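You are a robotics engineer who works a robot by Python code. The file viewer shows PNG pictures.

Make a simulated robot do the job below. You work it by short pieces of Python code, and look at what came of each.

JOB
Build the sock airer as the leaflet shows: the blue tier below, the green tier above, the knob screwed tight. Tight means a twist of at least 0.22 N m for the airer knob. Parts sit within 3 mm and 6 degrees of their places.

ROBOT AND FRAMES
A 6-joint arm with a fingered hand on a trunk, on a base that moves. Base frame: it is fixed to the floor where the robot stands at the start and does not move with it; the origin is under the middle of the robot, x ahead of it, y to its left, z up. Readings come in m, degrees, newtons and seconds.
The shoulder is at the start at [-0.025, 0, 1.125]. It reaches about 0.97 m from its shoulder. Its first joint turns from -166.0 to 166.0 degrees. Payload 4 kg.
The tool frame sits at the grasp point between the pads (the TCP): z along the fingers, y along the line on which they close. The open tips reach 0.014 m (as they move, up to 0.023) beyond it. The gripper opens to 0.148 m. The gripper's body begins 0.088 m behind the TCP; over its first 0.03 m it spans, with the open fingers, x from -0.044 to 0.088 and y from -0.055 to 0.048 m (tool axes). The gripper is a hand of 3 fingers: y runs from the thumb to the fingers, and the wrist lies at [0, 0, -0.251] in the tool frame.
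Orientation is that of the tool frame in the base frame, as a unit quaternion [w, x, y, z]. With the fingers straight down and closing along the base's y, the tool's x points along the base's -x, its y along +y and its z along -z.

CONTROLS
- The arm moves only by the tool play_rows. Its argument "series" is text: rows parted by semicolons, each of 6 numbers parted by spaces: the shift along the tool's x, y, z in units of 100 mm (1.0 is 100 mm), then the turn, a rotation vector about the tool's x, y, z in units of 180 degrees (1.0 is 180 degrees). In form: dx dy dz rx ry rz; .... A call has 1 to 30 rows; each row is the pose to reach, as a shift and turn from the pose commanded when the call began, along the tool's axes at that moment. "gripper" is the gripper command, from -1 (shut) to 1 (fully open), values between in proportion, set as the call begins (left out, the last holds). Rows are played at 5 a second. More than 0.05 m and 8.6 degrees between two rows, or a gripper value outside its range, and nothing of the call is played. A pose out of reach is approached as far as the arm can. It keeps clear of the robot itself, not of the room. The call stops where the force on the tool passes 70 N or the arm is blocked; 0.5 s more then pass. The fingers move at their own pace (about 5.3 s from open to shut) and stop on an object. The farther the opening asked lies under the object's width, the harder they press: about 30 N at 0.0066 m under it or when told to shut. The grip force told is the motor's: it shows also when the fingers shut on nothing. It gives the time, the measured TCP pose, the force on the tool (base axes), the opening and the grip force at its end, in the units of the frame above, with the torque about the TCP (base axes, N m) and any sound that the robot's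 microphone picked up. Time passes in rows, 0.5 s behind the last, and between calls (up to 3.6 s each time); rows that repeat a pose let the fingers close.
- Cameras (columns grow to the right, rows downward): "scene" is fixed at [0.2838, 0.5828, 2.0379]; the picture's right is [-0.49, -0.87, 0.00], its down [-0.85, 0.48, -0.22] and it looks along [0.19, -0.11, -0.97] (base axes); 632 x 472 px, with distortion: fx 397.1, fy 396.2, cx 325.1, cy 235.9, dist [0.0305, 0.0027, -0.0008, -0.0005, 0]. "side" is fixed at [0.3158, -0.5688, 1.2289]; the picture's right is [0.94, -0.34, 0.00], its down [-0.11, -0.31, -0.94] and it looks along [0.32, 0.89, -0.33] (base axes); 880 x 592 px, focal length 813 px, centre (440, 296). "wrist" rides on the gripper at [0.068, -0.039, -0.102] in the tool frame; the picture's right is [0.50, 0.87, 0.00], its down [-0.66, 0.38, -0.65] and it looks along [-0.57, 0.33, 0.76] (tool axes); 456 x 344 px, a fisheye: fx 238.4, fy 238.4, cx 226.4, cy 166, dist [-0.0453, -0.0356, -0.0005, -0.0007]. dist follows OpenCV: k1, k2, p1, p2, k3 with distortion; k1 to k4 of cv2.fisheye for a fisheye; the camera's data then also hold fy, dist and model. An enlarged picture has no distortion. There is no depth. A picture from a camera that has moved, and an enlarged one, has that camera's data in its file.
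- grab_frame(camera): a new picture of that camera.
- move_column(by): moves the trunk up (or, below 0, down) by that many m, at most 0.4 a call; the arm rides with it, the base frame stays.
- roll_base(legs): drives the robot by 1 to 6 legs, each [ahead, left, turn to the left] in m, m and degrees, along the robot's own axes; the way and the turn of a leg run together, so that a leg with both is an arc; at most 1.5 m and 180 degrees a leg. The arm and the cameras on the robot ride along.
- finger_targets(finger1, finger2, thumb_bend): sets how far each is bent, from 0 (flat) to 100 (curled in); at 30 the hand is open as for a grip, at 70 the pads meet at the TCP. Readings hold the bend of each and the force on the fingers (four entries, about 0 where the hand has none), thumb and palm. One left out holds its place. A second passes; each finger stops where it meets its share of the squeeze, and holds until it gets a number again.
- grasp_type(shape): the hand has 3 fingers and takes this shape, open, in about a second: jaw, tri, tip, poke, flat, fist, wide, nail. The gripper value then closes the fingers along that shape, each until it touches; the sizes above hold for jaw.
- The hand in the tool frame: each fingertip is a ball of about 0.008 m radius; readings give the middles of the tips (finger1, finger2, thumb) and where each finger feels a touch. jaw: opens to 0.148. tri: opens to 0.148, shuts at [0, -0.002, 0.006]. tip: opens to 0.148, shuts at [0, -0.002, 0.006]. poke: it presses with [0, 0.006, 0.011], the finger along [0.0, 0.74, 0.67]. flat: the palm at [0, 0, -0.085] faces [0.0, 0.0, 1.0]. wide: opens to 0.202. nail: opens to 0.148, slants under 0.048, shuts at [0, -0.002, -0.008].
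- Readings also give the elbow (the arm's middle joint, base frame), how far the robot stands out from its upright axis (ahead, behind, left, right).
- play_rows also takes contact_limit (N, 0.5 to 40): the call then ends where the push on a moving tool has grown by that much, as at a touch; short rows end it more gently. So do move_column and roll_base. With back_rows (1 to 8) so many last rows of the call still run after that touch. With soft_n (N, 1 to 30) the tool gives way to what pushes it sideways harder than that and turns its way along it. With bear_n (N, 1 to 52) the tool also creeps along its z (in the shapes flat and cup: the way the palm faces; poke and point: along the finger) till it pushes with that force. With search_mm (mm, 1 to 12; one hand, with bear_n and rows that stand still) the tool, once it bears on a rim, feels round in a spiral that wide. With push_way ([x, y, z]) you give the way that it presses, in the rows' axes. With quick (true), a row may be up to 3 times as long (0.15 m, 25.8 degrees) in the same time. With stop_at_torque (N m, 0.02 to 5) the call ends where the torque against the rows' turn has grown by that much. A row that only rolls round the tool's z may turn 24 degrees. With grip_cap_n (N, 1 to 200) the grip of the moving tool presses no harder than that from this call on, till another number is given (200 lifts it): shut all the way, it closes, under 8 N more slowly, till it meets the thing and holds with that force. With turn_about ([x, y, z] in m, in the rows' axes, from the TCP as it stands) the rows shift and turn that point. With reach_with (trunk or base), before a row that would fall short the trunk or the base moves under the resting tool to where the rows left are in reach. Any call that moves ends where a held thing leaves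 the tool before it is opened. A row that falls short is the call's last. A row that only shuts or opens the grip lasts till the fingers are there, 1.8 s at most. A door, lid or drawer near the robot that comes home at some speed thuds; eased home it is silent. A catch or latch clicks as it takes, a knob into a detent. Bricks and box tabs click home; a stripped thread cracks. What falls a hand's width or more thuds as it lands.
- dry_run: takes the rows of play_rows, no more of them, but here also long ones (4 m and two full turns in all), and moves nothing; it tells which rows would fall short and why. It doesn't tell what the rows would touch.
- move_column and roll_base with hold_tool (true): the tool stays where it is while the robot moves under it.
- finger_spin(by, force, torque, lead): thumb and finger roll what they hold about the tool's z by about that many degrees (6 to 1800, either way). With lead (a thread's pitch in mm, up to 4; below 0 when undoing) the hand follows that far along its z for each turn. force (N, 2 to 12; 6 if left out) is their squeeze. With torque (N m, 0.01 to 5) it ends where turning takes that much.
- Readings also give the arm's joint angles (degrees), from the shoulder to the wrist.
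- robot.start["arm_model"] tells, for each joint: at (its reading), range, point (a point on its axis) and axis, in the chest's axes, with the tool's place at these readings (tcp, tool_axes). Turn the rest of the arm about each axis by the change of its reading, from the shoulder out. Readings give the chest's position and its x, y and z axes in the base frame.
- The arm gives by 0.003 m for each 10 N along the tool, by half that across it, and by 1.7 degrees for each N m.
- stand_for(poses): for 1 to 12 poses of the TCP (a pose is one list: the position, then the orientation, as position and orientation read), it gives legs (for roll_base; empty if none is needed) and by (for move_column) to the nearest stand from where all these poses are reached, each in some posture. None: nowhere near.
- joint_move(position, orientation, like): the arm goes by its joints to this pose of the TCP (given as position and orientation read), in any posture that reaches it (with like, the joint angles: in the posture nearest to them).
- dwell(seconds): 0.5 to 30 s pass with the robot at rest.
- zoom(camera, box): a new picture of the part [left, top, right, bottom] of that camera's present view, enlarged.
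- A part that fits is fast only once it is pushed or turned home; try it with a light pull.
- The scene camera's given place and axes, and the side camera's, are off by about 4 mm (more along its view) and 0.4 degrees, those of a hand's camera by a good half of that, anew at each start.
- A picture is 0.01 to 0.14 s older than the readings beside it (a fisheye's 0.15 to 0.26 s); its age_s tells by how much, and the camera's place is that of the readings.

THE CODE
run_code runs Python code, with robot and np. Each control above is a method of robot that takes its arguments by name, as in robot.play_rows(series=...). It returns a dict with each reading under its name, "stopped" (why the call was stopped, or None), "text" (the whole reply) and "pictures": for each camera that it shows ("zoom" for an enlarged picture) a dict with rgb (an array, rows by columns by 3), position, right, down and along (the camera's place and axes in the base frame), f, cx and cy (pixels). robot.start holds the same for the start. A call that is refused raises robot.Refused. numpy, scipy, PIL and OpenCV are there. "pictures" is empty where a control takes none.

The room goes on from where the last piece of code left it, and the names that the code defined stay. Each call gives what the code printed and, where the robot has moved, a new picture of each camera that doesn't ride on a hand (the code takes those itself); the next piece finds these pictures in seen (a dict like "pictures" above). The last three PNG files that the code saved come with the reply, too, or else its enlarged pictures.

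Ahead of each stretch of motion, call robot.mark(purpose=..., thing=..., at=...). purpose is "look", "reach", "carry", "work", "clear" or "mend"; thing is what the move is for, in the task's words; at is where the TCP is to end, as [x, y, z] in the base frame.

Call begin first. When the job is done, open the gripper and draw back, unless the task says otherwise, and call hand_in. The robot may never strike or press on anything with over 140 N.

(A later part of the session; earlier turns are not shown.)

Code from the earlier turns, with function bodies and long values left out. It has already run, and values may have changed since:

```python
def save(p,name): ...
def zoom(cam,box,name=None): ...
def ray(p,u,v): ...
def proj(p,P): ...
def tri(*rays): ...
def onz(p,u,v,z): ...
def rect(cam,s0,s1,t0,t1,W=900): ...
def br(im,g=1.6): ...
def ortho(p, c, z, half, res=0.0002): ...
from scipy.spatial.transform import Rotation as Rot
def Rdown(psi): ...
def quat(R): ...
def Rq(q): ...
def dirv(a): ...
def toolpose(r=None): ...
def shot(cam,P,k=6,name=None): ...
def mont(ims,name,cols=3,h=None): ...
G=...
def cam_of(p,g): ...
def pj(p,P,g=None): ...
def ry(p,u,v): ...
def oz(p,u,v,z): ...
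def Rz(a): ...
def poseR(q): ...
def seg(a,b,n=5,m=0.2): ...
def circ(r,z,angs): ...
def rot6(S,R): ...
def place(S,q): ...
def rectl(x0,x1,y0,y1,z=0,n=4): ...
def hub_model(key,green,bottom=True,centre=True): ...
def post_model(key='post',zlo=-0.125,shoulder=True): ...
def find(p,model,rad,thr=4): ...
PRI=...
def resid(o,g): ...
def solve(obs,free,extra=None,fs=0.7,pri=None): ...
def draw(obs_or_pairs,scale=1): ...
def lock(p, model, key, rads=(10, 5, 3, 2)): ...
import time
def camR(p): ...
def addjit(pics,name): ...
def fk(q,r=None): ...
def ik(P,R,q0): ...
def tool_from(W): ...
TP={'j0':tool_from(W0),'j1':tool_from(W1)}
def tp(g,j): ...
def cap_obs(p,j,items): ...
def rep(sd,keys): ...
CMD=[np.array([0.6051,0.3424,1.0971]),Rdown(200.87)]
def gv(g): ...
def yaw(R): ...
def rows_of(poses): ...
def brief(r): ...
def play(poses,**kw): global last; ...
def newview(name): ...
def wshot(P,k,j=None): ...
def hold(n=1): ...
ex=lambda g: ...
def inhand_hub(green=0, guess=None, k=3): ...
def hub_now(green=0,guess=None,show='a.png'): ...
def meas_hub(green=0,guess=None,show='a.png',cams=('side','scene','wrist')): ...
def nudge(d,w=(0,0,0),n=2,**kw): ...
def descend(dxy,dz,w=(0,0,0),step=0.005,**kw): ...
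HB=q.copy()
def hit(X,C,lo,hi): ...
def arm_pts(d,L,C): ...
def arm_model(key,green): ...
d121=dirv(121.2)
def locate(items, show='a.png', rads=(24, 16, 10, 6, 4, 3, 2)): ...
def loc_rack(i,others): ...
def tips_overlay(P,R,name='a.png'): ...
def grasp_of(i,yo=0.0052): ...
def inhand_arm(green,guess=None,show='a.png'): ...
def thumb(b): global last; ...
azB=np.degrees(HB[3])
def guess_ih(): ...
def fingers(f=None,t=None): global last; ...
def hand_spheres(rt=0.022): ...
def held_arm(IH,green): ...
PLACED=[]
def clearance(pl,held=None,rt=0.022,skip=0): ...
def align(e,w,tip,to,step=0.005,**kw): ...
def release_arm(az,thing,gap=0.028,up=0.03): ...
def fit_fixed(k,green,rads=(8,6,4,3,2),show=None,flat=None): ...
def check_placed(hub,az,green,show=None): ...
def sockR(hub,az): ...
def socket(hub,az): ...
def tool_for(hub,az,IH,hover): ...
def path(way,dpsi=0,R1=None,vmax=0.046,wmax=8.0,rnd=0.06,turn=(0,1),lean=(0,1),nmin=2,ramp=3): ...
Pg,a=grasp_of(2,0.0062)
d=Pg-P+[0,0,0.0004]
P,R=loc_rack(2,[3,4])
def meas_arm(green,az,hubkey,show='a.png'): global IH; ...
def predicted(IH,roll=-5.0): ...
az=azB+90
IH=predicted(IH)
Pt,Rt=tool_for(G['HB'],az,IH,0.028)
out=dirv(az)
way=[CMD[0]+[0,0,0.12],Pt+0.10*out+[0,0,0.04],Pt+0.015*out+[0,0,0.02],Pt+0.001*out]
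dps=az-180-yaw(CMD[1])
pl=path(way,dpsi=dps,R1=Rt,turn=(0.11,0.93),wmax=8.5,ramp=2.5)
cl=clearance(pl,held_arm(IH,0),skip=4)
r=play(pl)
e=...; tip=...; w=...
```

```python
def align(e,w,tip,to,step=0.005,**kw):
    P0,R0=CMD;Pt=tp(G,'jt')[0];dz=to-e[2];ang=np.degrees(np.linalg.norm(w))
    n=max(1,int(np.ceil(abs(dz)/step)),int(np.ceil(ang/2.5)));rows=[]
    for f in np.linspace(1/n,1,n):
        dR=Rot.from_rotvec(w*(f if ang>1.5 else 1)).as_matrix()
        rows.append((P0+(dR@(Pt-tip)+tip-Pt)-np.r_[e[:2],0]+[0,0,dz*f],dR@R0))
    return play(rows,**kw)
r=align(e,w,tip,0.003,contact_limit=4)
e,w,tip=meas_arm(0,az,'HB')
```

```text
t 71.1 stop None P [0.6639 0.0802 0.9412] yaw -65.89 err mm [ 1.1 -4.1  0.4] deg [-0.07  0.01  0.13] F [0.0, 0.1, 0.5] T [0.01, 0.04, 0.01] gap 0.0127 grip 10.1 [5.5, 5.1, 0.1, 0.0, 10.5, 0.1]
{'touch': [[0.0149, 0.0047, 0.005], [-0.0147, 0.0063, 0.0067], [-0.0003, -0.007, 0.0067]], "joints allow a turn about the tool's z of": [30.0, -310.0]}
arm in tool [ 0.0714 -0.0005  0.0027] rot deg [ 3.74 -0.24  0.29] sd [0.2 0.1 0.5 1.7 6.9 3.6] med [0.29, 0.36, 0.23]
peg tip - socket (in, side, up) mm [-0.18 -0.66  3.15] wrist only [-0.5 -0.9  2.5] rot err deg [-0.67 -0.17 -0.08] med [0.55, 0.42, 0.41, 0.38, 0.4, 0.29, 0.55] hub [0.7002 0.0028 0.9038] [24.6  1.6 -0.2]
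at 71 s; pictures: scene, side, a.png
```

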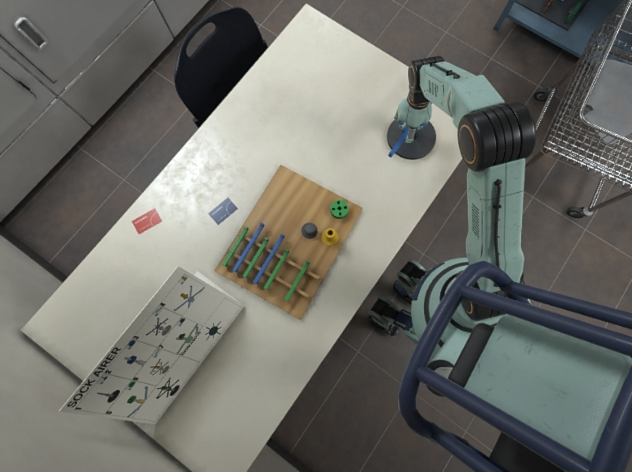

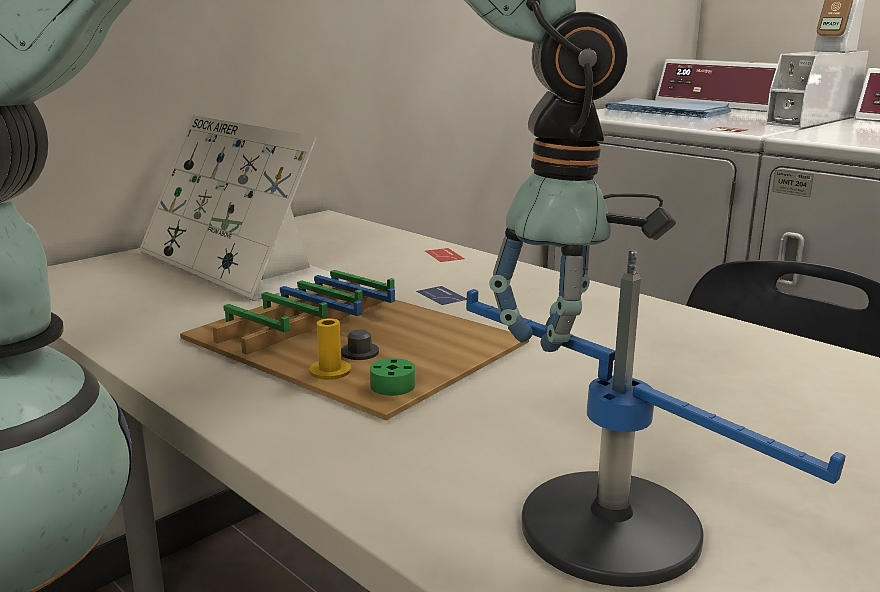

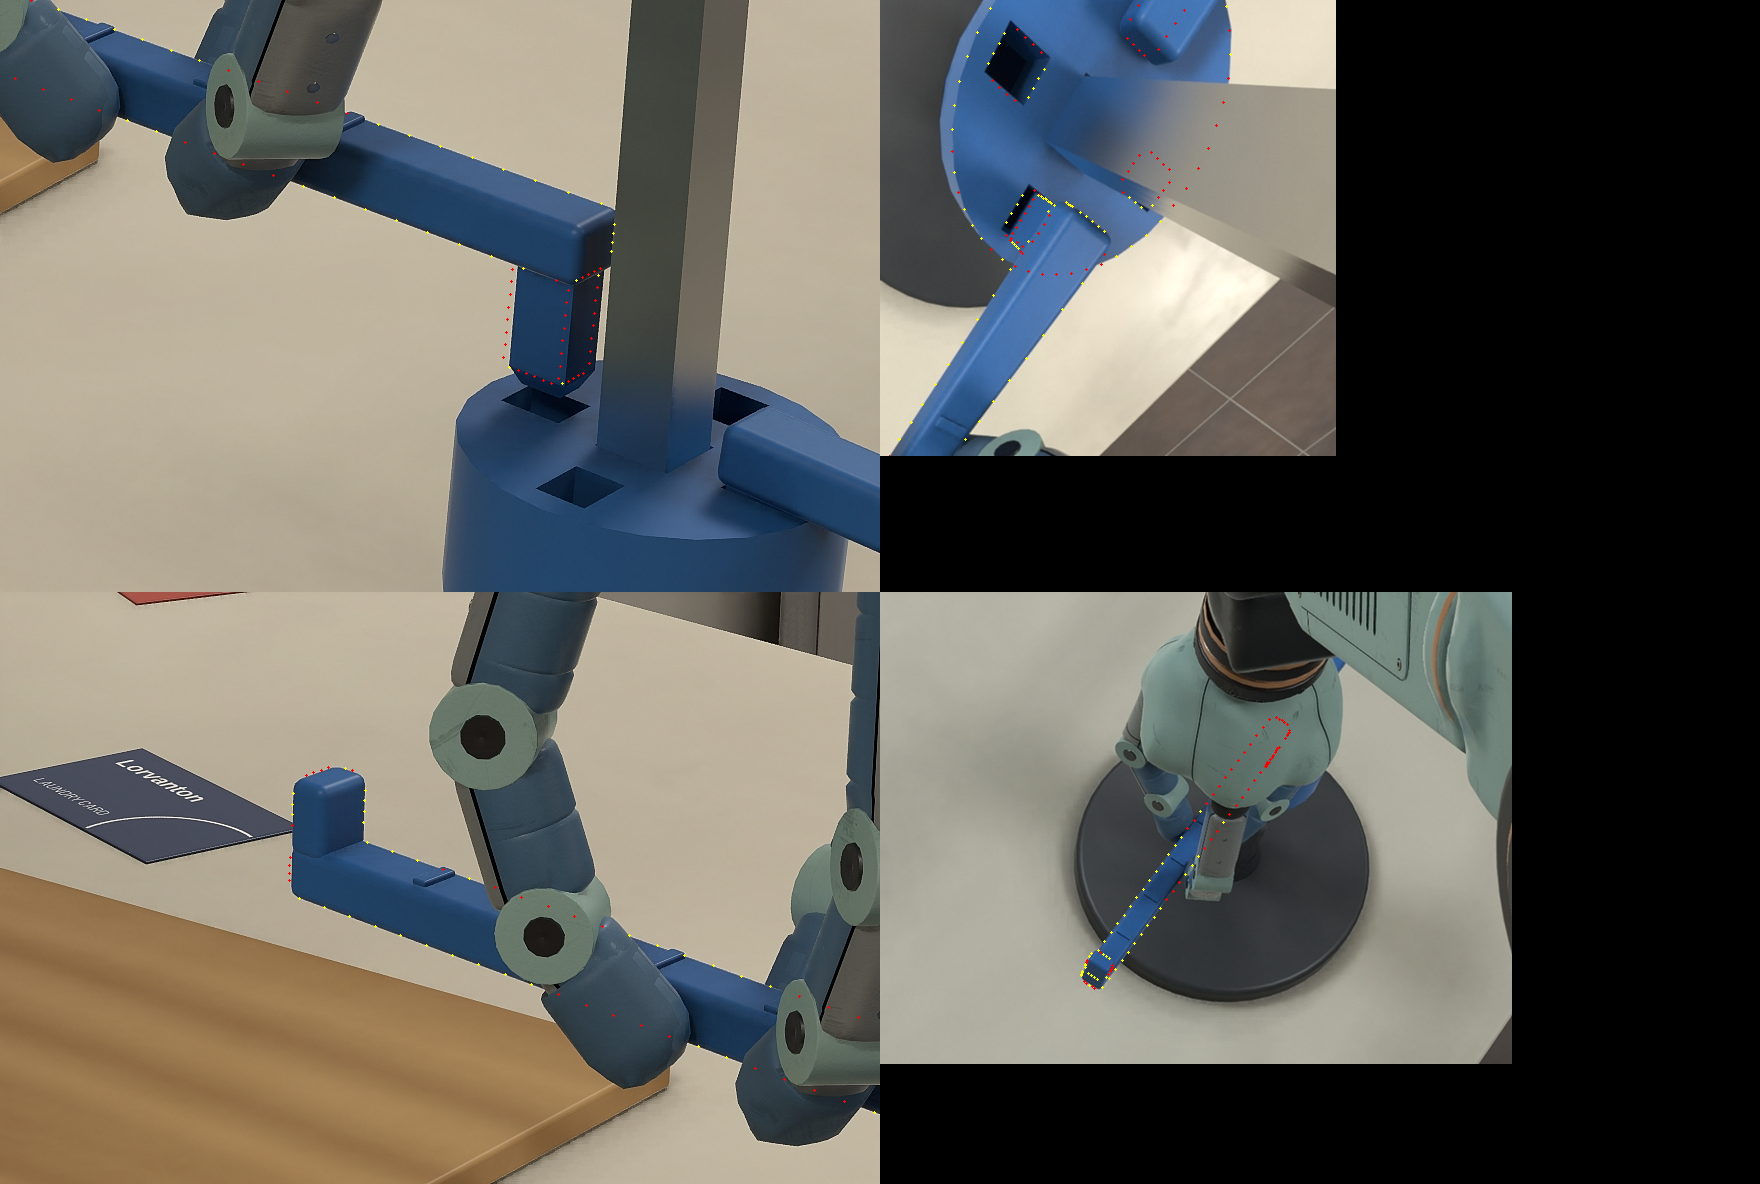

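```python
def occ_boxes(held=None,green=0,post=True):
    B=[]
    if post: B.append((G['post'][:3],Rz(G['post'][3]),np.array([-.0072,-.0072,-.13]),np.array([.0072,.0072,.006])))
    for a,b in PLACED:
        d=a-b;L=np.linalg.norm(d);B.append((a,Rz(np.arctan2(d[1],d[0])),np.array([-L,-.0075,-.0052]),np.array([.007,.0075,.0062])))
    if held is not None:
        B.append((held[:3],poseR(held),np.array([-G['armL'][green],-.0072,-.0105]),np.array([.0075,.0072,.001])))
        B.append((held[:3],poseR(held),np.array([-.006,-.005,-.030]),np.array([.006,.005,-.01])))
    return B
def findv(p,m,rad,B,sph=None,zmin=None):
    o=find(p,m,rad);X=m(G,p)[:,:3];C=cam_of(p,G)[0];bad=np.zeros(len(X),bool)
    for t,R,lo,hi in B: bad|=hit((X-t)@R,R.T@(C-t),lo,hi)
    if sph is not None:
        D=C-X;D/=np.linalg.norm(D,axis=1)[:,None];V=sph[None,:,:3]-X[:,None];s=(V*D[:,None]).sum(2)
        bad|=((s>0.003)&((V**2).sum(2)-s**2<sph[None,:,3]**2)).any(1)
    if zmin is not None: bad|=zmin(X)
    k=~bad[o['ok']];o['uv']=o['uv'][k];o['n']=o['n'][k];o['ok']=o['ok']&~bad
    return o
def post_edges(z0,z1):
    def f(g,p):
        q=g['post'];a=g['postd'][0];d=Rz(-G['post'][3])@(cam_of(p,{'wrist':G['wrist'],'side':G['side'],'scene':G['scene']})[0]-G['post'][:3])
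        vis=[d@dirv(90*k)>a/2 for k in range(4)];S=[]
        for k in range(4):
            if vis[k]!=vis[(k+1)%4]: S.append(rot6(seg((a/2,a/2,z0-G['post'][2]),(a/2,a/2,z1-G['post'][2]),14,0.0),Rz(k*np.pi/2)))
        return place(np.vstack(S),q)
    return f
def meas_arm(green,az,hubkey,show='a.png'):
    global IH
    IH=inhand_arm(green,IH,show=None)
    W=robot.grab_frame(camera='wrist')['pictures']['wrist'];TP['jt']=tool_from(W)
    mh=hub_model(hubkey,green,centre=False);m=arm_model('ta',green);L=G['armL'][green]
    mpo=post_edges(G[hubkey][2]+0.015,1.0) if not green else None
    PRI['jt']=(np.array([.0005,.0012,0,.001,0,.002]),np.array([.002]*3+[.004]*3));G['jt']=PRI['jt'][0].copy()
    def from_tool():
        P,R=tp(G,'jt');Ra=R@IH[1];a=np.radians(yaw(Ra));rv=Rot.from_matrix(Rz(-a)@Ra).as_rotvec();G['ta']=np.r_[P+R@IH[0],a,rv[:2]]
        S=hand_spheres(0.018);S[:,:3]=S[:,:3]@R.T+P;return S
    sph=from_tool();q=G['ta'].copy();ex_=poseR(q)[:,0]
    hp=[shot('side',G[hubkey][:3]),shot('scene',G[hubkey][:3])];keep=G[hubkey].copy()
    for rad in(8,6,4,2):
        ob=[findv(p,mh,rad if p['cam']=='side' else min(rad,3),occ_boxes(G['ta'],green),sph) for p in hp];ob=[o for o in ob if o['ok'].sum()>2]
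        if ob: solve(ob,[hubkey],fs=rad/3,pri={hubkey:(keep,np.array([.0002]*3+[.008]*3))})
    hub=G[hubkey];Rd=sockR(hub,az)
    ph=wshot(hub[:3]+0.004*dirv(az),3.2,'jt')
    wp=[ph,wshot(q[:3]-0.07*ex_,4,'jt'),wshot(q[:3]-(L-.027)*ex_,4.5,'jt')]
    fp=[shot('side',q[:3]-0.02*ex_-[0,0,.02]),shot('side',q[:3]-(L-.03)*ex_),shot('scene',q[:3]-.07*ex_)]
    inside=lambda X:(X[:,2]<hub[2]+.001)&(np.linalg.norm(X[:,:2]-hub[:2],axis=1)<.03)
    def gather(rad):
        ob=[findv(ph,mh,rad,occ_boxes(G['ta'],green))]+[findv(p,m,3,[],None,inside) for p in wp]+[findv(p,m,rad*1.3 if p['cam']=='side' else max(2,rad/2.5),occ_boxes(),sph,inside) for p in fp]
        if mpo: ob.append(findv(ph,mpo,rad*1.3,[]))
        return ob
    best=None
    for d0 in([0,0,0],[.0012,0,.001],[-.0012,0,.001],[0,.0012,-.001],[0,-.0012,-.001]):
        G['jt']=PRI['jt'][0]+np.r_[d0,0,0,0];from_tool()
        for rad in(12,9,6,4,3,2):
            ob=gather(rad);sd=solve([o for o in ob if o['ok'].any()],['ta','jt'],fs=max(.8,rad/2.5),pri={'jt':(PRI['jt'][0],PRI['jt'][1]/max(1,rad/2))})
        ob=gather(2);sc_=sum(np.exp(-resid(o,G)**2/1.5).sum() for o in ob if o['ok'].any())
        if best is None or sc_>best[0]: best=(sc_,G['ta'].copy(),G['jt'].copy(),ob)
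    _,G['ta'],G['jt'],ob=best
    q=G['ta'].copy();Ra=poseR(q);tip=q[:3]+Ra@[0,0,-0.030]
    el=Rd.T@(tip-socket(hub,az));e=Rz(np.radians(az+180))@el;w=Rot.from_matrix(Rd@Ra.T).as_rotvec()
    print('peg tip - socket (in, side, up) mm',np.round(el*1e3,2),'rot err deg',np.round(-np.degrees(Rd.T@w),2),'med',[(int(o['ok'].sum()),round(float(np.median(np.abs(resid(o,G)))),2)) for o in ob if o['ok'].any()],'hub',np.round(hub[:3],4),np.round(np.degrees(hub[3:]),1))
    if show:
        ims=draw(ob);mont([ims[3],ims[0],ims[4],ims[5]],show,2)
    return e,w,tip
t=time.time();e,w,tip=meas_arm(0,az,'HB');print(time.time()-t,G['jt'])
```

```text
arm in tool [ 0.0714 -0.0004  0.0028] rot deg [ 3.77 -0.21  0.27] sd [0.2 0.1 0.6 1.8 6.9 3.6] med [0.33, 0.36, 0.21]
peg tip - socket (in, side, up) mm [0.38 0.05 3.09] rot err deg [ 0.42 -0.12  0.06] med [(39, 0.34), (37, 0.96), (31, 0.64), (44, 0.49), (48, 0.41), (37, 0.5), (51, 0.33), (17, 0.08)] hub [0.7002 0.0028 0.9038] [24.6  1.6 -0.2]
26.733286380767822 [-0.0018  0.003  -0.0011 -0.0006  0.0021 -0.0008]
at 71 s; pictures: a.png
```

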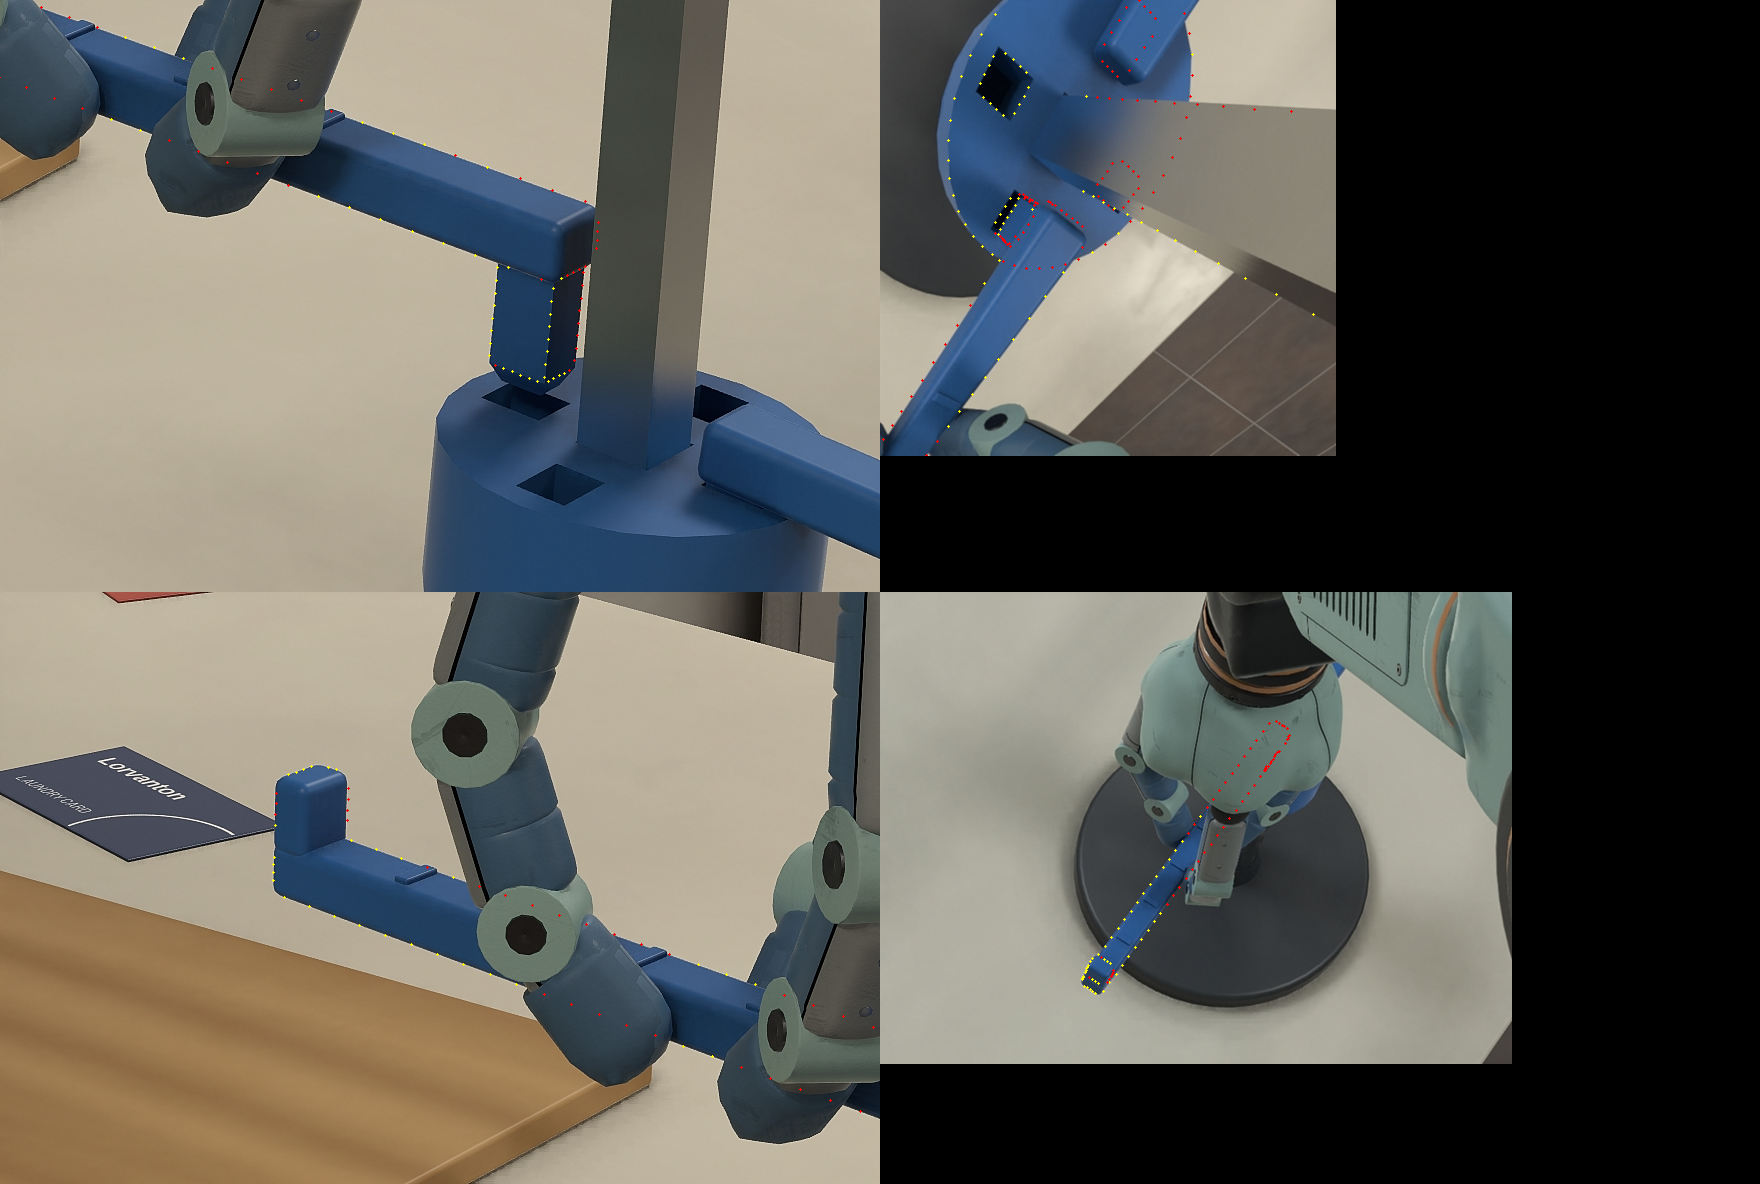

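```python
def insert(e,w,tip,hubkey,to=-0.021):
    P0,R0=CMD;up=poseR(G[hubkey])[:,2];dz=to-e[2];n=int(np.ceil(abs(dz)/0.003));Pt=tp(G,'jt')[0]
    dR=Rot.from_rotvec(w*0.6*(np.linalg.norm(w)>0.012)).as_matrix();d=(dR@(Pt-tip)+tip-Pt)-0.75*np.r_[e[:2],0]
    return play([(P0+d+up*dz*f,dR@R0) for f in np.linspace(1/n,1,n)],contact_limit=4)
robot.mark(purpose='carry',thing='blue arm',at=[float(v) for v in CMD[0]-[0,0,0.024]])
r=insert(e,w,tip,'HB')
e,w,tip=meas_arm(0,az,'HB')
```

```text
t 73.2 stop None P [0.6619 0.0817 0.9174] yaw -65.89 err mm [-0.5 -3.5  0.7] deg [-0.04 -0.15  0.13] F [0.6, -0.7, 0.4] T [-0.02, 0.03, -0.01] gap 0.0127 grip 10.4 [5.5, 5.0, 0.0, 0.1, 10.5, 0.0]
{'touch': [[0.0154, 0.0054, 0.0065], [-0.0147, 0.0066, 0.0069], [0.0004, -0.0069, 0.0071]], "joints allow a turn about the tool's z of": [30.0, -310.0]}
arm in tool [ 0.0713 -0.0006  0.0017] rot deg [ 3.7  -1.36  0.5 ] sd [0.3 0.1 0.6 1.8 7.5 3.9] med [0.17, 0.17, 0.2]
peg tip - socket (in, side, up) mm [ -0.15  -0.79 -17.61] rot err deg [-0.09 -0.15  0.13] med [(39, 0.43), (28, 0.52), (30, 0.38), (45, 0.36), (27, 0.55), (34, 0.33), (50, 0.39), (18, 0.3)] hub [0.6998 0.003  0.9037] [24.8  0.3 -0. ]
at 73 s; pictures: scene, side, a.png
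```

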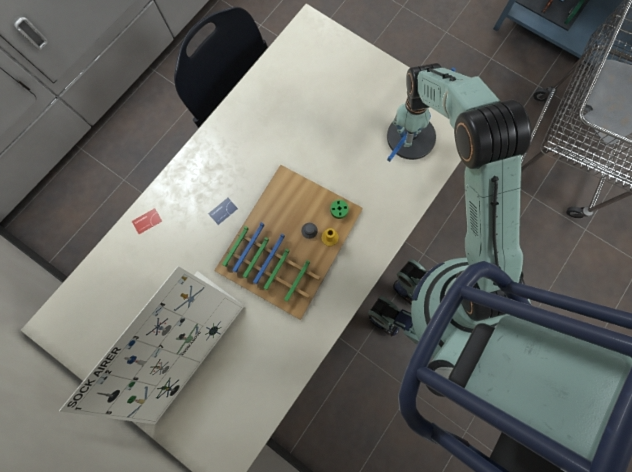

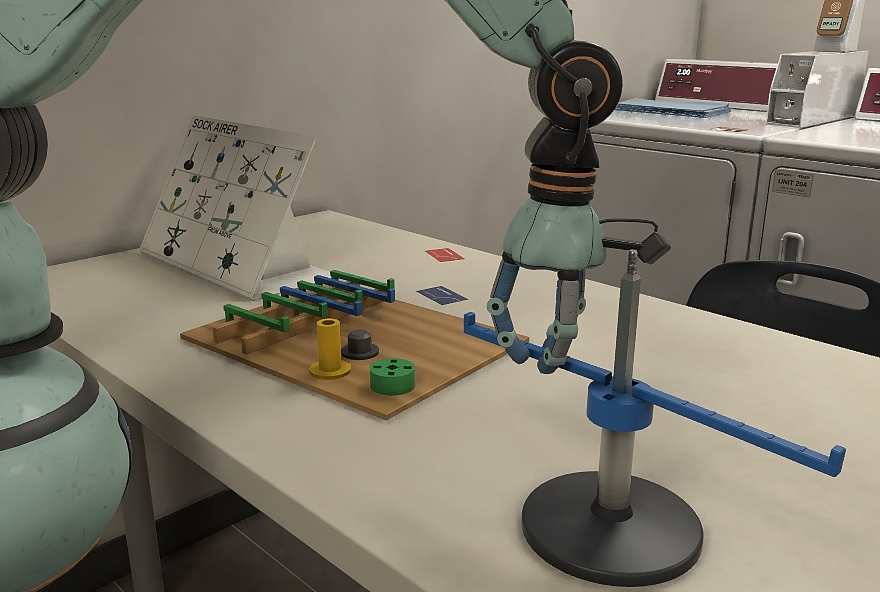

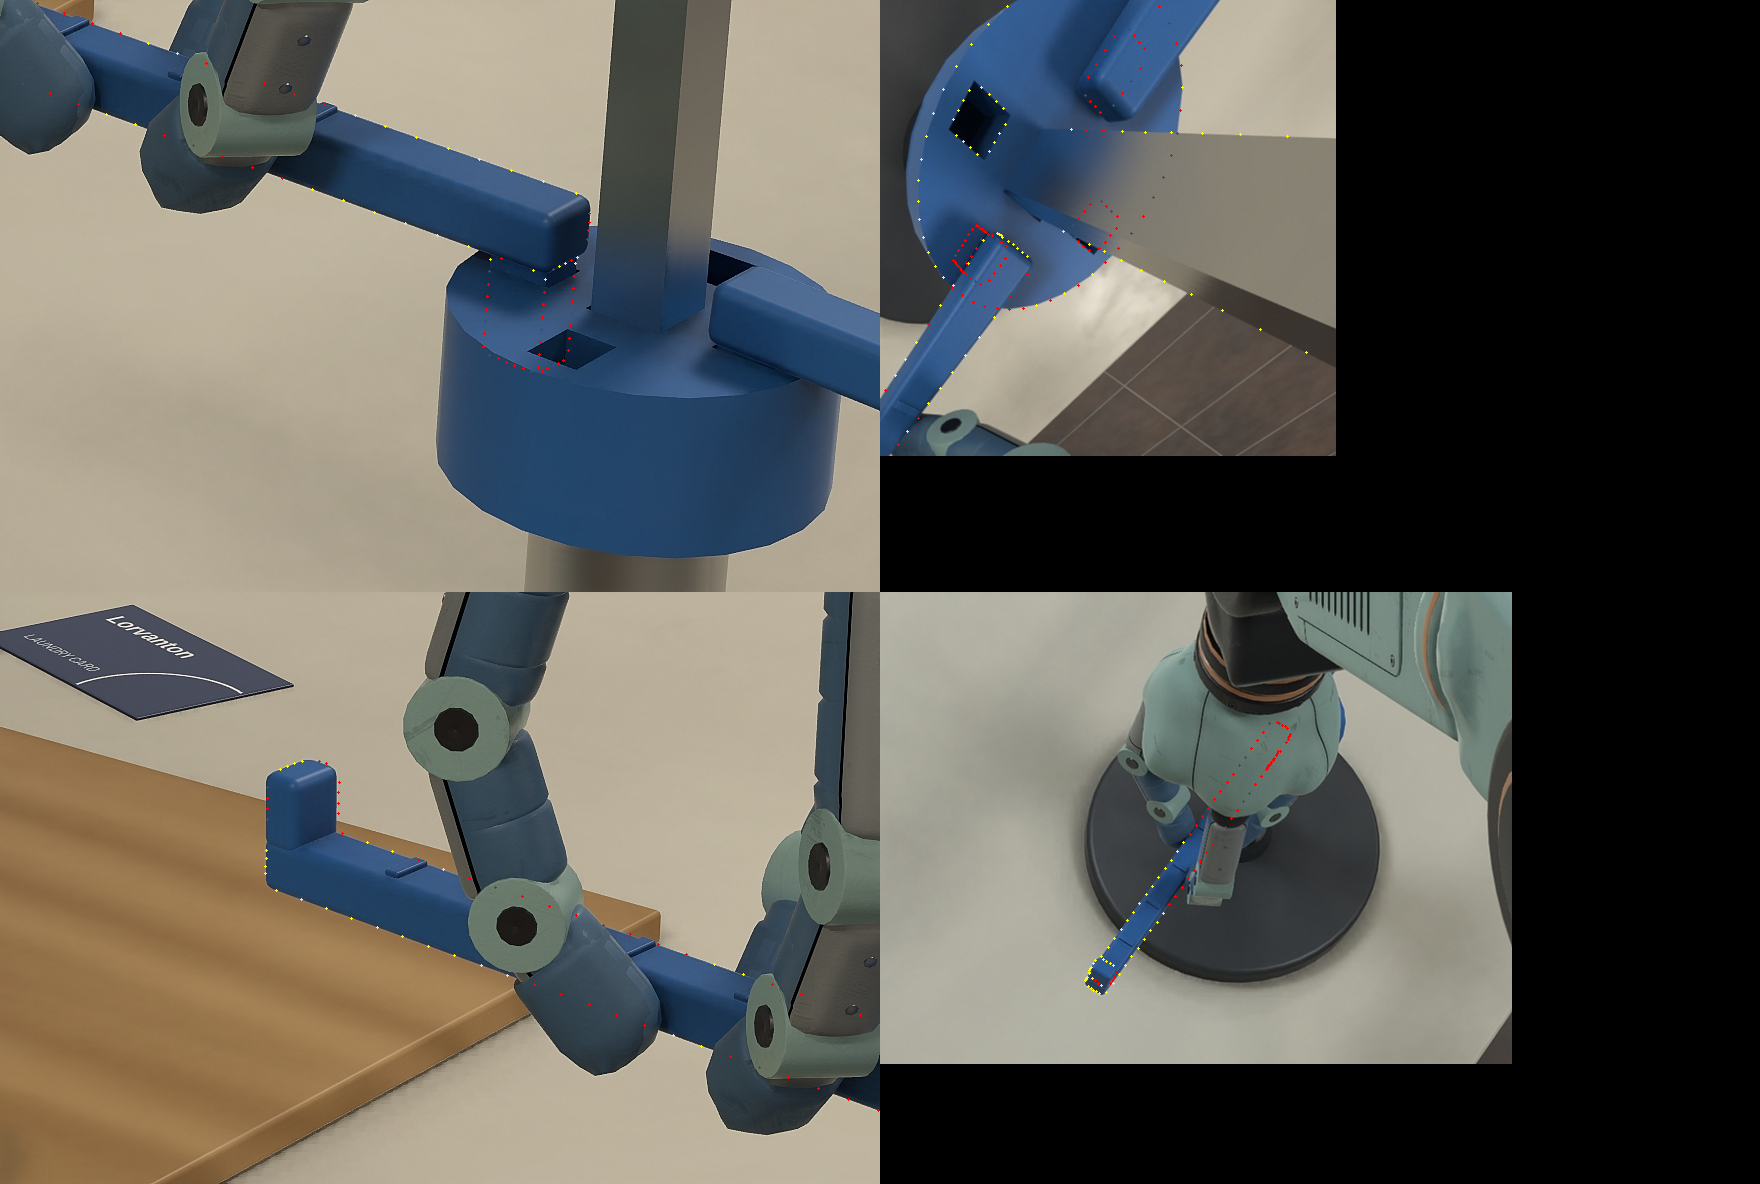

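```python
def press(az,pitch=1.5,dz=0.002,inw=0.0004):
    ax=dirv(az+270);dR=Rot.from_rotvec(ax*np.radians(pitch))
    assert dR.apply(dirv(az+180))[2]<=0
    return nudge(np.array([0,0,-dz])+inw*dirv(az+180),dR.as_rotvec(),n=2,contact_limit=5)
robot.mark(purpose='work',thing='blue arm',at=[float(v) for v in CMD[0]-[0,0,0.002]])
r=press(az)
e,w,tip=meas_arm(0,az,'HB')
```

```text
t 74.0 stop None P [0.6605 0.0813 0.9164] yaw -65.84 err mm [-2.  -3.6  1.7] deg [-0.33  0.03  0.19] F [0.1, -0.1, -0.3] T [-0.06, -0.01, 0.01] gap 0.0126 grip 10.6 [5.3, 5.0, 0.0, 0.1, 10.6, 0.1]
{'touch': [[0.0149, 0.0048, 0.0063], [-0.0157, 0.006, 0.0069], [0.0, -0.0069, 0.0072]], "joints allow a turn about the tool's z of": [30.0, -300.0]}
arm in tool [ 0.0713 -0.0004  0.0009] rot deg [ 3.76 -2.01  0.41] sd [0.3 0.1 0.6 1.9 7.6 4. ] med [0.16, 0.21, 0.23]
peg tip - socket (in, side, up) mm [ -0.25  -0.42 -20.04] rot err deg [-0.21  0.54  0.3 ] med [(40, 0.33), (28, 0.43), (30, 0.39), (46, 0.43), (18, 0.45), (38, 0.45), (51, 0.3), (20, 0.29)] hub [0.6997 0.003  0.9036] [24.8  0.1 -0. ]
at 74 s; pictures: scene, side, a.png
```

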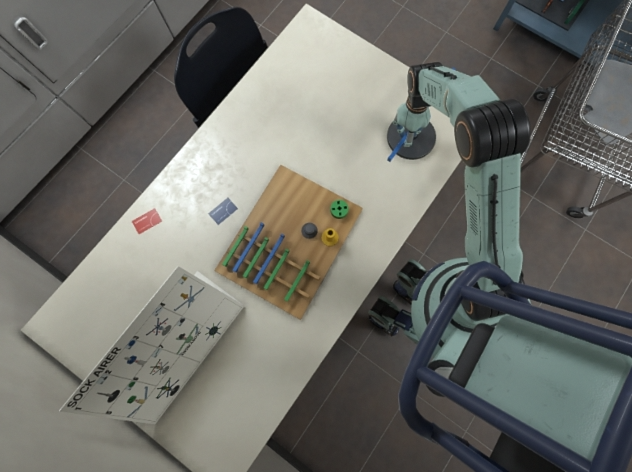

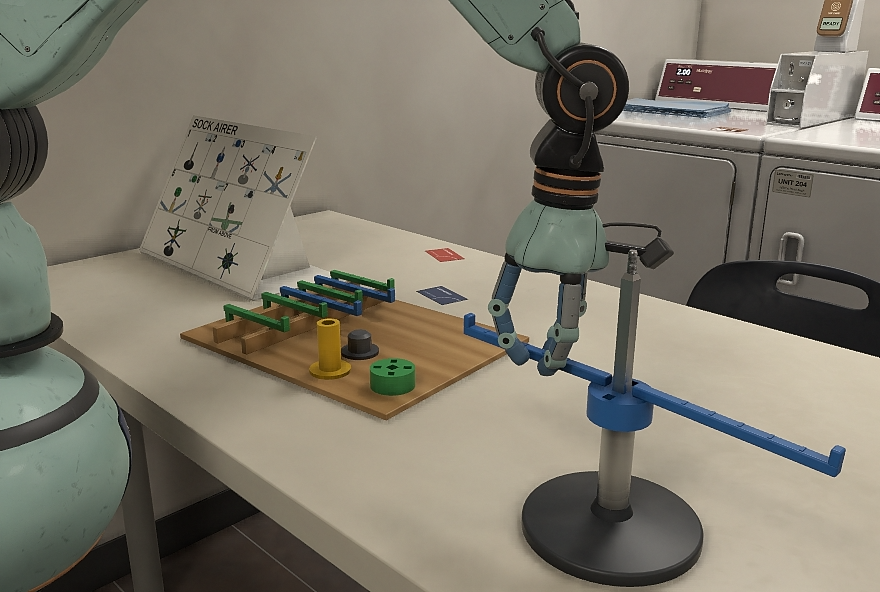

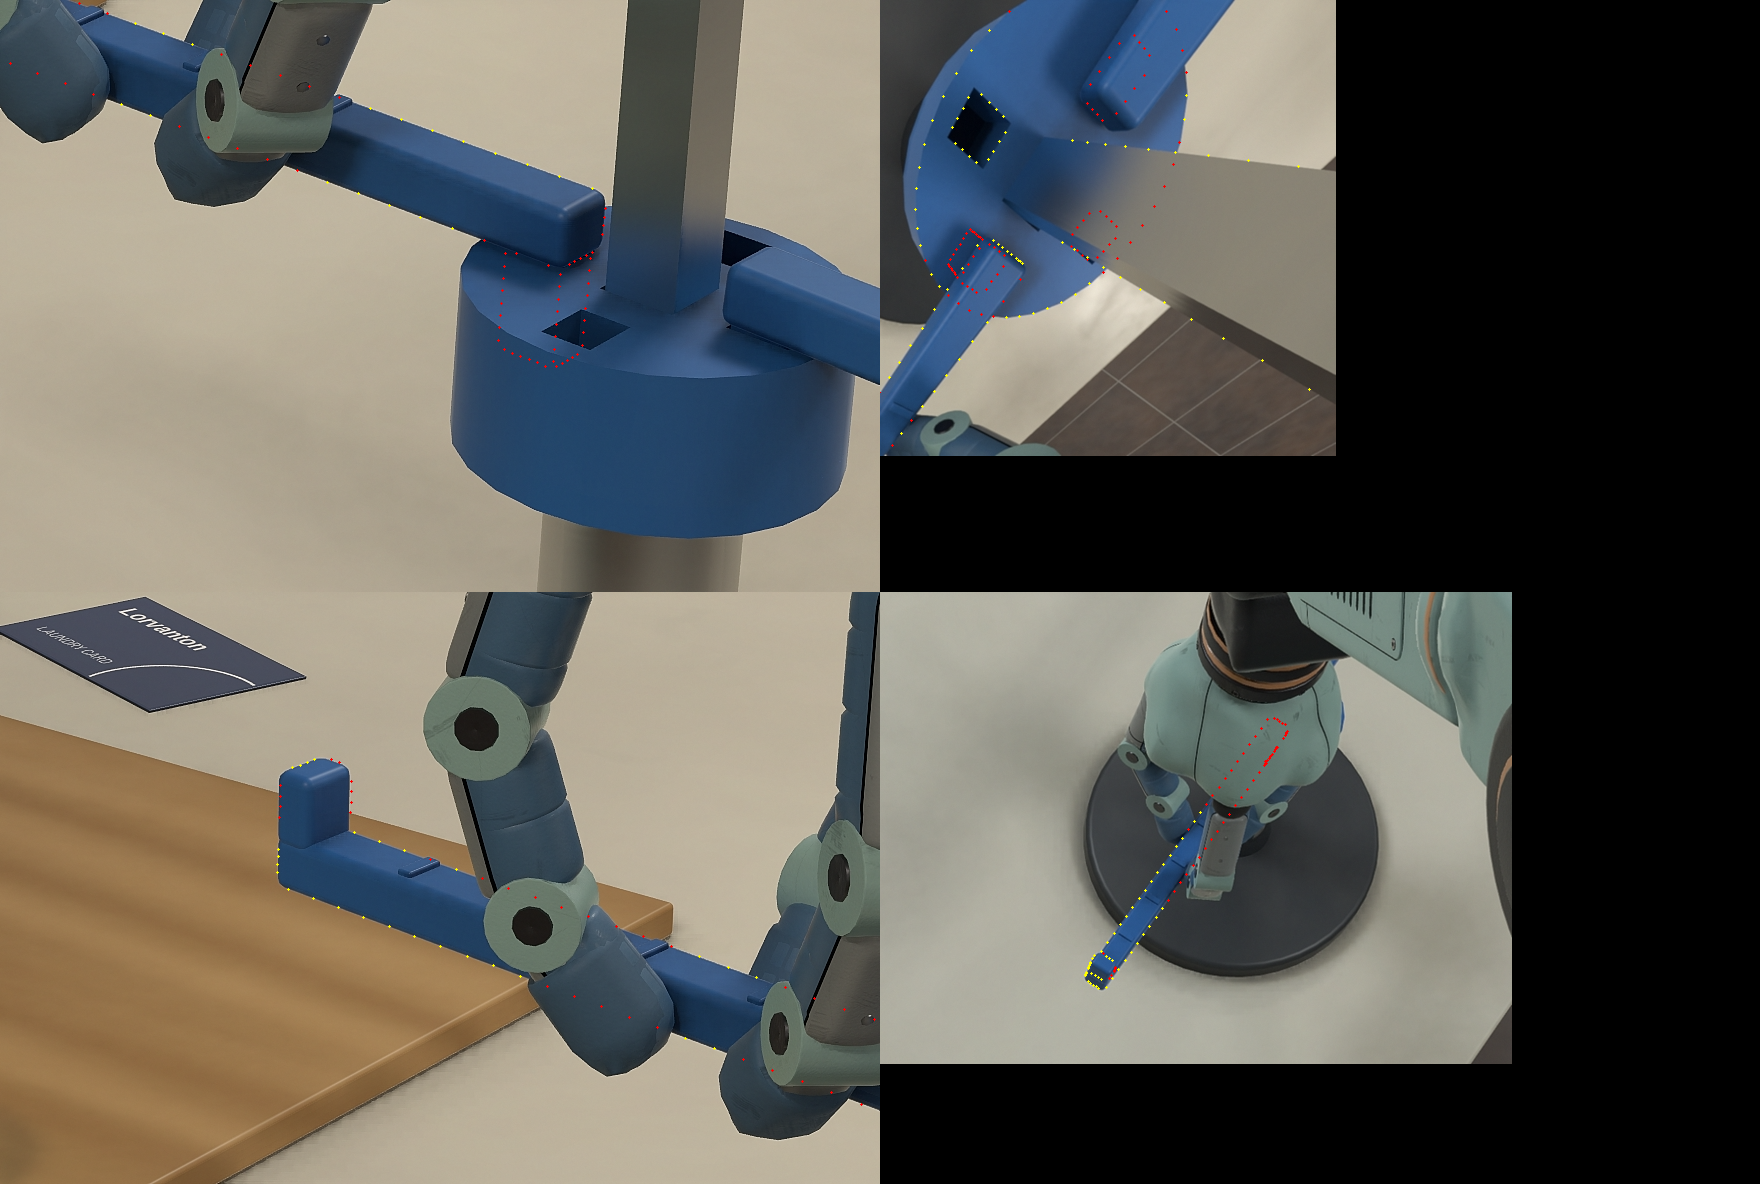

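```python
def release_arm(az,thing,gap=0.028,up=0.03):
    P0,R0=CMD;y=R0[:,1].copy();y[2]=0;s=IH[0][1]+0.0058
    end=P0+s*y+[0,0,up]+0.006*dirv(az)
    robot.mark(purpose='clear',thing=thing,at=[float(v) for v in end])
    rows=[P0+.25*s*y,P0+.75*s*y,P0+s*y,P0+s*y+[0,0,0.007],P0+s*y+[0,0,0.02]+0.003*dirv(az),end]
    return play([(p,R0) for p in rows],gripper=gv(gap))
release_arm(az,'blue arm')
PLACED.append((socket(HB,az)+[0,0,.005],socket(HB,az)+[0,0,.0]+0.166*dirv(az)))
check_placed(HB,az,0)
for i in(1,3,4,5):
    old=G['a%d'%i].copy();med=fit_fixed('a%d'%i,i%2,flat=0.8002);print(i,np.round((G['a%d'%i]-old)*1e3,1),med)
Pg,a=grasp_of(4,0.0058)
pl=path([CMD[0]+0.08*dirv(az)+[0,0,0.035],Pg+[0,0,0.10],Pg+[0,0,0.019]],dpsi=a-yaw(CMD[1]),R1=Rdown(a),lean=(0.0,0.6),turn=(0.04,0.97),wmax=8.5,ramp=2.5)
cl=clearance(pl);print(len(pl),cl,a-yaw(CMD[1]))
assert min(v[0] for v in cl.values())>-0.012 and cl['post'][0]>0.008 and len(pl)<=30
robot.mark(purpose='reach',thing='blue arm',at=[float(v) for v in Pg])
r=play(pl);print(r['fingertips'])
P,R=loc_rack(4,[3,5,6]);print('bar in tool',R.T@(G['a4'][:3]-P))
```

```text
t 75.7 stop None P [0.6532 0.0839 0.9459] yaw -65.93 err mm [-1.9 -4.2  1.2] deg [-0.24 -0.03  0.09] F [-0.9, 0.9, -0.2] T [-0.03, 0.02, -0.01] gap 0.0278 grip 0.1 [0.0, 0.1, 0.0, 0.0, 0.0, 0.1]
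{"joints allow a turn about the tool's z of": [30.0, -300.0]}
placed az 115: off mm [-1.15 -0.32  0.15] yaw,roll,pitch [ 1.28 -1.8  -2.28] 151
1 [-0.2 -0.2  0.  -5.4] [0.36, 0.32]
3 [-0.1  0.1 -0.   0.6] [0.25, 0.4]
4 [ 0.1 -0.3  0.2 -0.1] [0.31, 0.28]
5 [ 0.  -0.1  0.1  0.7] [0.29, 0.3]
27 {'post': (0.024, 0), 'rack': (-0.011, 26), 'arm1': (0.014, 0)} 187.13268500786654
t 81.5 stop None P [0.5562 0.6443 0.8242] yaw 121.08 err mm [-1.  -2.9  1.6] deg [-0.29  0.42 -0.03] F [0.2, -1.3, 0.1] T [0.02, 0.02, 0.03] gap 0.0278 grip 0.1 [0.1, 0.0, 0.0, 0.0, 0.0, 0.0]
{"joints allow a turn about the tool's z of": [150.0, -190.0]}
[[0.0192, 0.0108, 0.006], [-0.0185, 0.0106, 0.006], [0.0002, -0.0222, 0.0059]]
tool [0.5562 0.6469 0.8235] yaw 121.38 z [-0.0097 -0.0049] jt [-0.0014  0.0013  0.001  -0.0005  0.0013  0.004 ] med [np.float64(0.22), np.float64(0.23), np.float64(0.21), np.float64(0.4), np.float64(0.26)] vs CMD [-1.1 -0.3  0.9]
bar in tool [ 0.0722 -0.0042  0.0233]
at 82 s; pictures: scene, side, a.png
```

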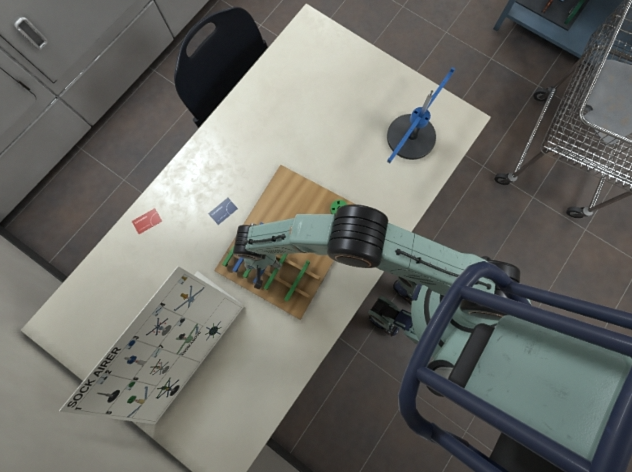

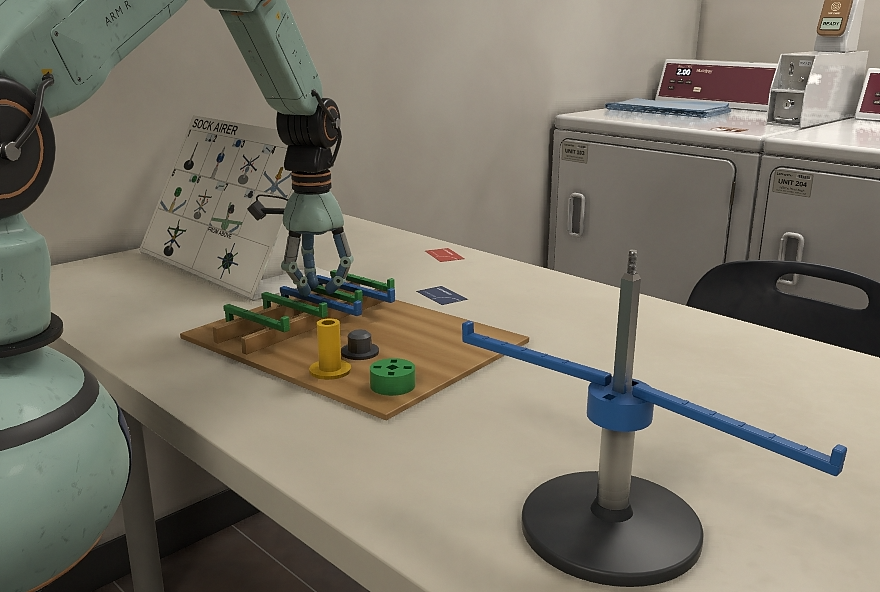

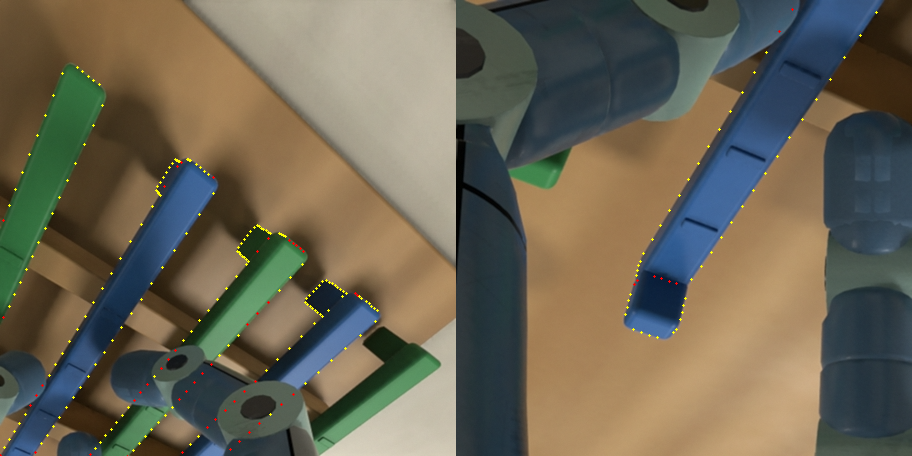

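```python
def pick_arm(i,others,P,R,yo=0.0058):
    global IH
    Pg,a=grasp_of(i,yo);d=Pg-P+[0,0,0.0004]-0.0004*d121
    dev=Rot.from_matrix(R@CMD[1].T).as_rotvec()*0.7;CMD[1]=Rot.from_rotvec(dev).as_matrix()@CMD[1]
    r=descend(d[:2],d[2],w=-dev,step=0.005,contact_limit=5)
    P,R=loc_rack(i,others);print('bar in tool',R.T@(G['a%d'%i][:3]-P))
    if r['stopped'] is None and abs(P[2]-Pg[2]-0.0002)<0.0019:
        fingers(65,70)
        IH=inhand_arm(i%2,guess_ih());return True
    return False
def carry_plan(hubkey,az,green,mid,dps=None,turn=(0.12,0.85),hover=0.028):
    Pt,Rt=tool_for(G[hubkey],az,IH,hover);out=dirv(az)
    way=[CMD[0]+[0,0,0.12]]+mid(Pt,out)+[Pt+0.001*out]
    if dps is None: dps=(az+180-yaw(CMD[1])+180)%360-180
    pl=path(way,dpsi=dps,R1=Rt,turn=turn,lean=(0.3,1),wmax=8.5,ramp=2.5)
    cl=clearance(pl,held_arm(IH,green),skip=4);print(len(pl),'dpsi',round(dps),cl)
    return pl,Pt,cl
ok=pick_arm(4,[5,6],P,R)
q=meas_hub(0,G['HB'],show=None,cams=('side','scene'));G['HB']=q
az=azB
pl,Pt,cl=carry_plan('HB',az,0,lambda Pt,o:[Pt+0.03*o+0.12*dirv(114)+[0,0,0.045],Pt+0.02*o+[0,0,0.025]])
shot('side',CMD[0],8,'b.png')
```

```text
t 82.8 stop None P [0.557  0.6452 0.8035] yaw 121.18 err mm [-1.5 -1.9  0.4] deg [-0.11 -0.2   0.07] F [0.0, 0.9, -0.4] T [0.01, 0.0, -0.02] gap 0.0278 grip 0.0 [0.0, 0.0, 0.1, 0.1, 0.0, 0.1]
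{"joints allow a turn about the tool's z of": [150.0, -190.0]}
tool [0.5577 0.6467 0.8042] yaw 121.34 z [ 0.0045 -0.0013] jt [ 0.0001 -0.0008  0.0019 -0.001  -0.      0.0044] med [np.float64(0.18), np.float64(0.28), np.float64(0.47), np.float64(0.41)] vs CMD [-0.8 -0.4  1.2]
bar in tool [ 0.0732 -0.0056  0.0037]
t 84.1 stop None P [0.5568 0.6452 0.8039] yaw 121.18 err mm [-1.7 -1.9  0.8] deg [-0.11 -0.2   0.07] F [0.5, -0.2, -0.2] T [0.01, 0.0, 0.01] gap 0.0129 grip 7.7 [4.3, 3.7, 0.0, 0.0, 8.4, 0.1]
{'mean force': [-0.4, -0.3, 0.53], 'touch': [[0.0142, 0.0045, 0.0059], [-0.0156, 0.0049, 0.007], [-0.0008, -0.007, 0.0076]]}
[[0.0148, 0.0102, 0.0066], [-0.0154, 0.0117, 0.0065], [0.0002, -0.0131, 0.0084]] [64.0, 64.0, 70.0]
arm in tool [ 0.0725 -0.0019  0.0035] rot deg [-1.87 -0.16 -0.58] sd [0.2 0.2 0.6 1.5 5.5 4. ] med [0.34, 0.39, 0.24]
hub [0.7    0.0033 0.9035] off mm [-0.29  0.16] sd [0.06 0.07 0.05] yaw 1.26 up [ 0.0007 -0.0012]
20 dpsi 83 {'post': (0.006, 19), 'arm0': (0.016, 19), 'arm1': (0.015, 19)}
at 84 s; pictures: scene, side, a.png, b.png
```

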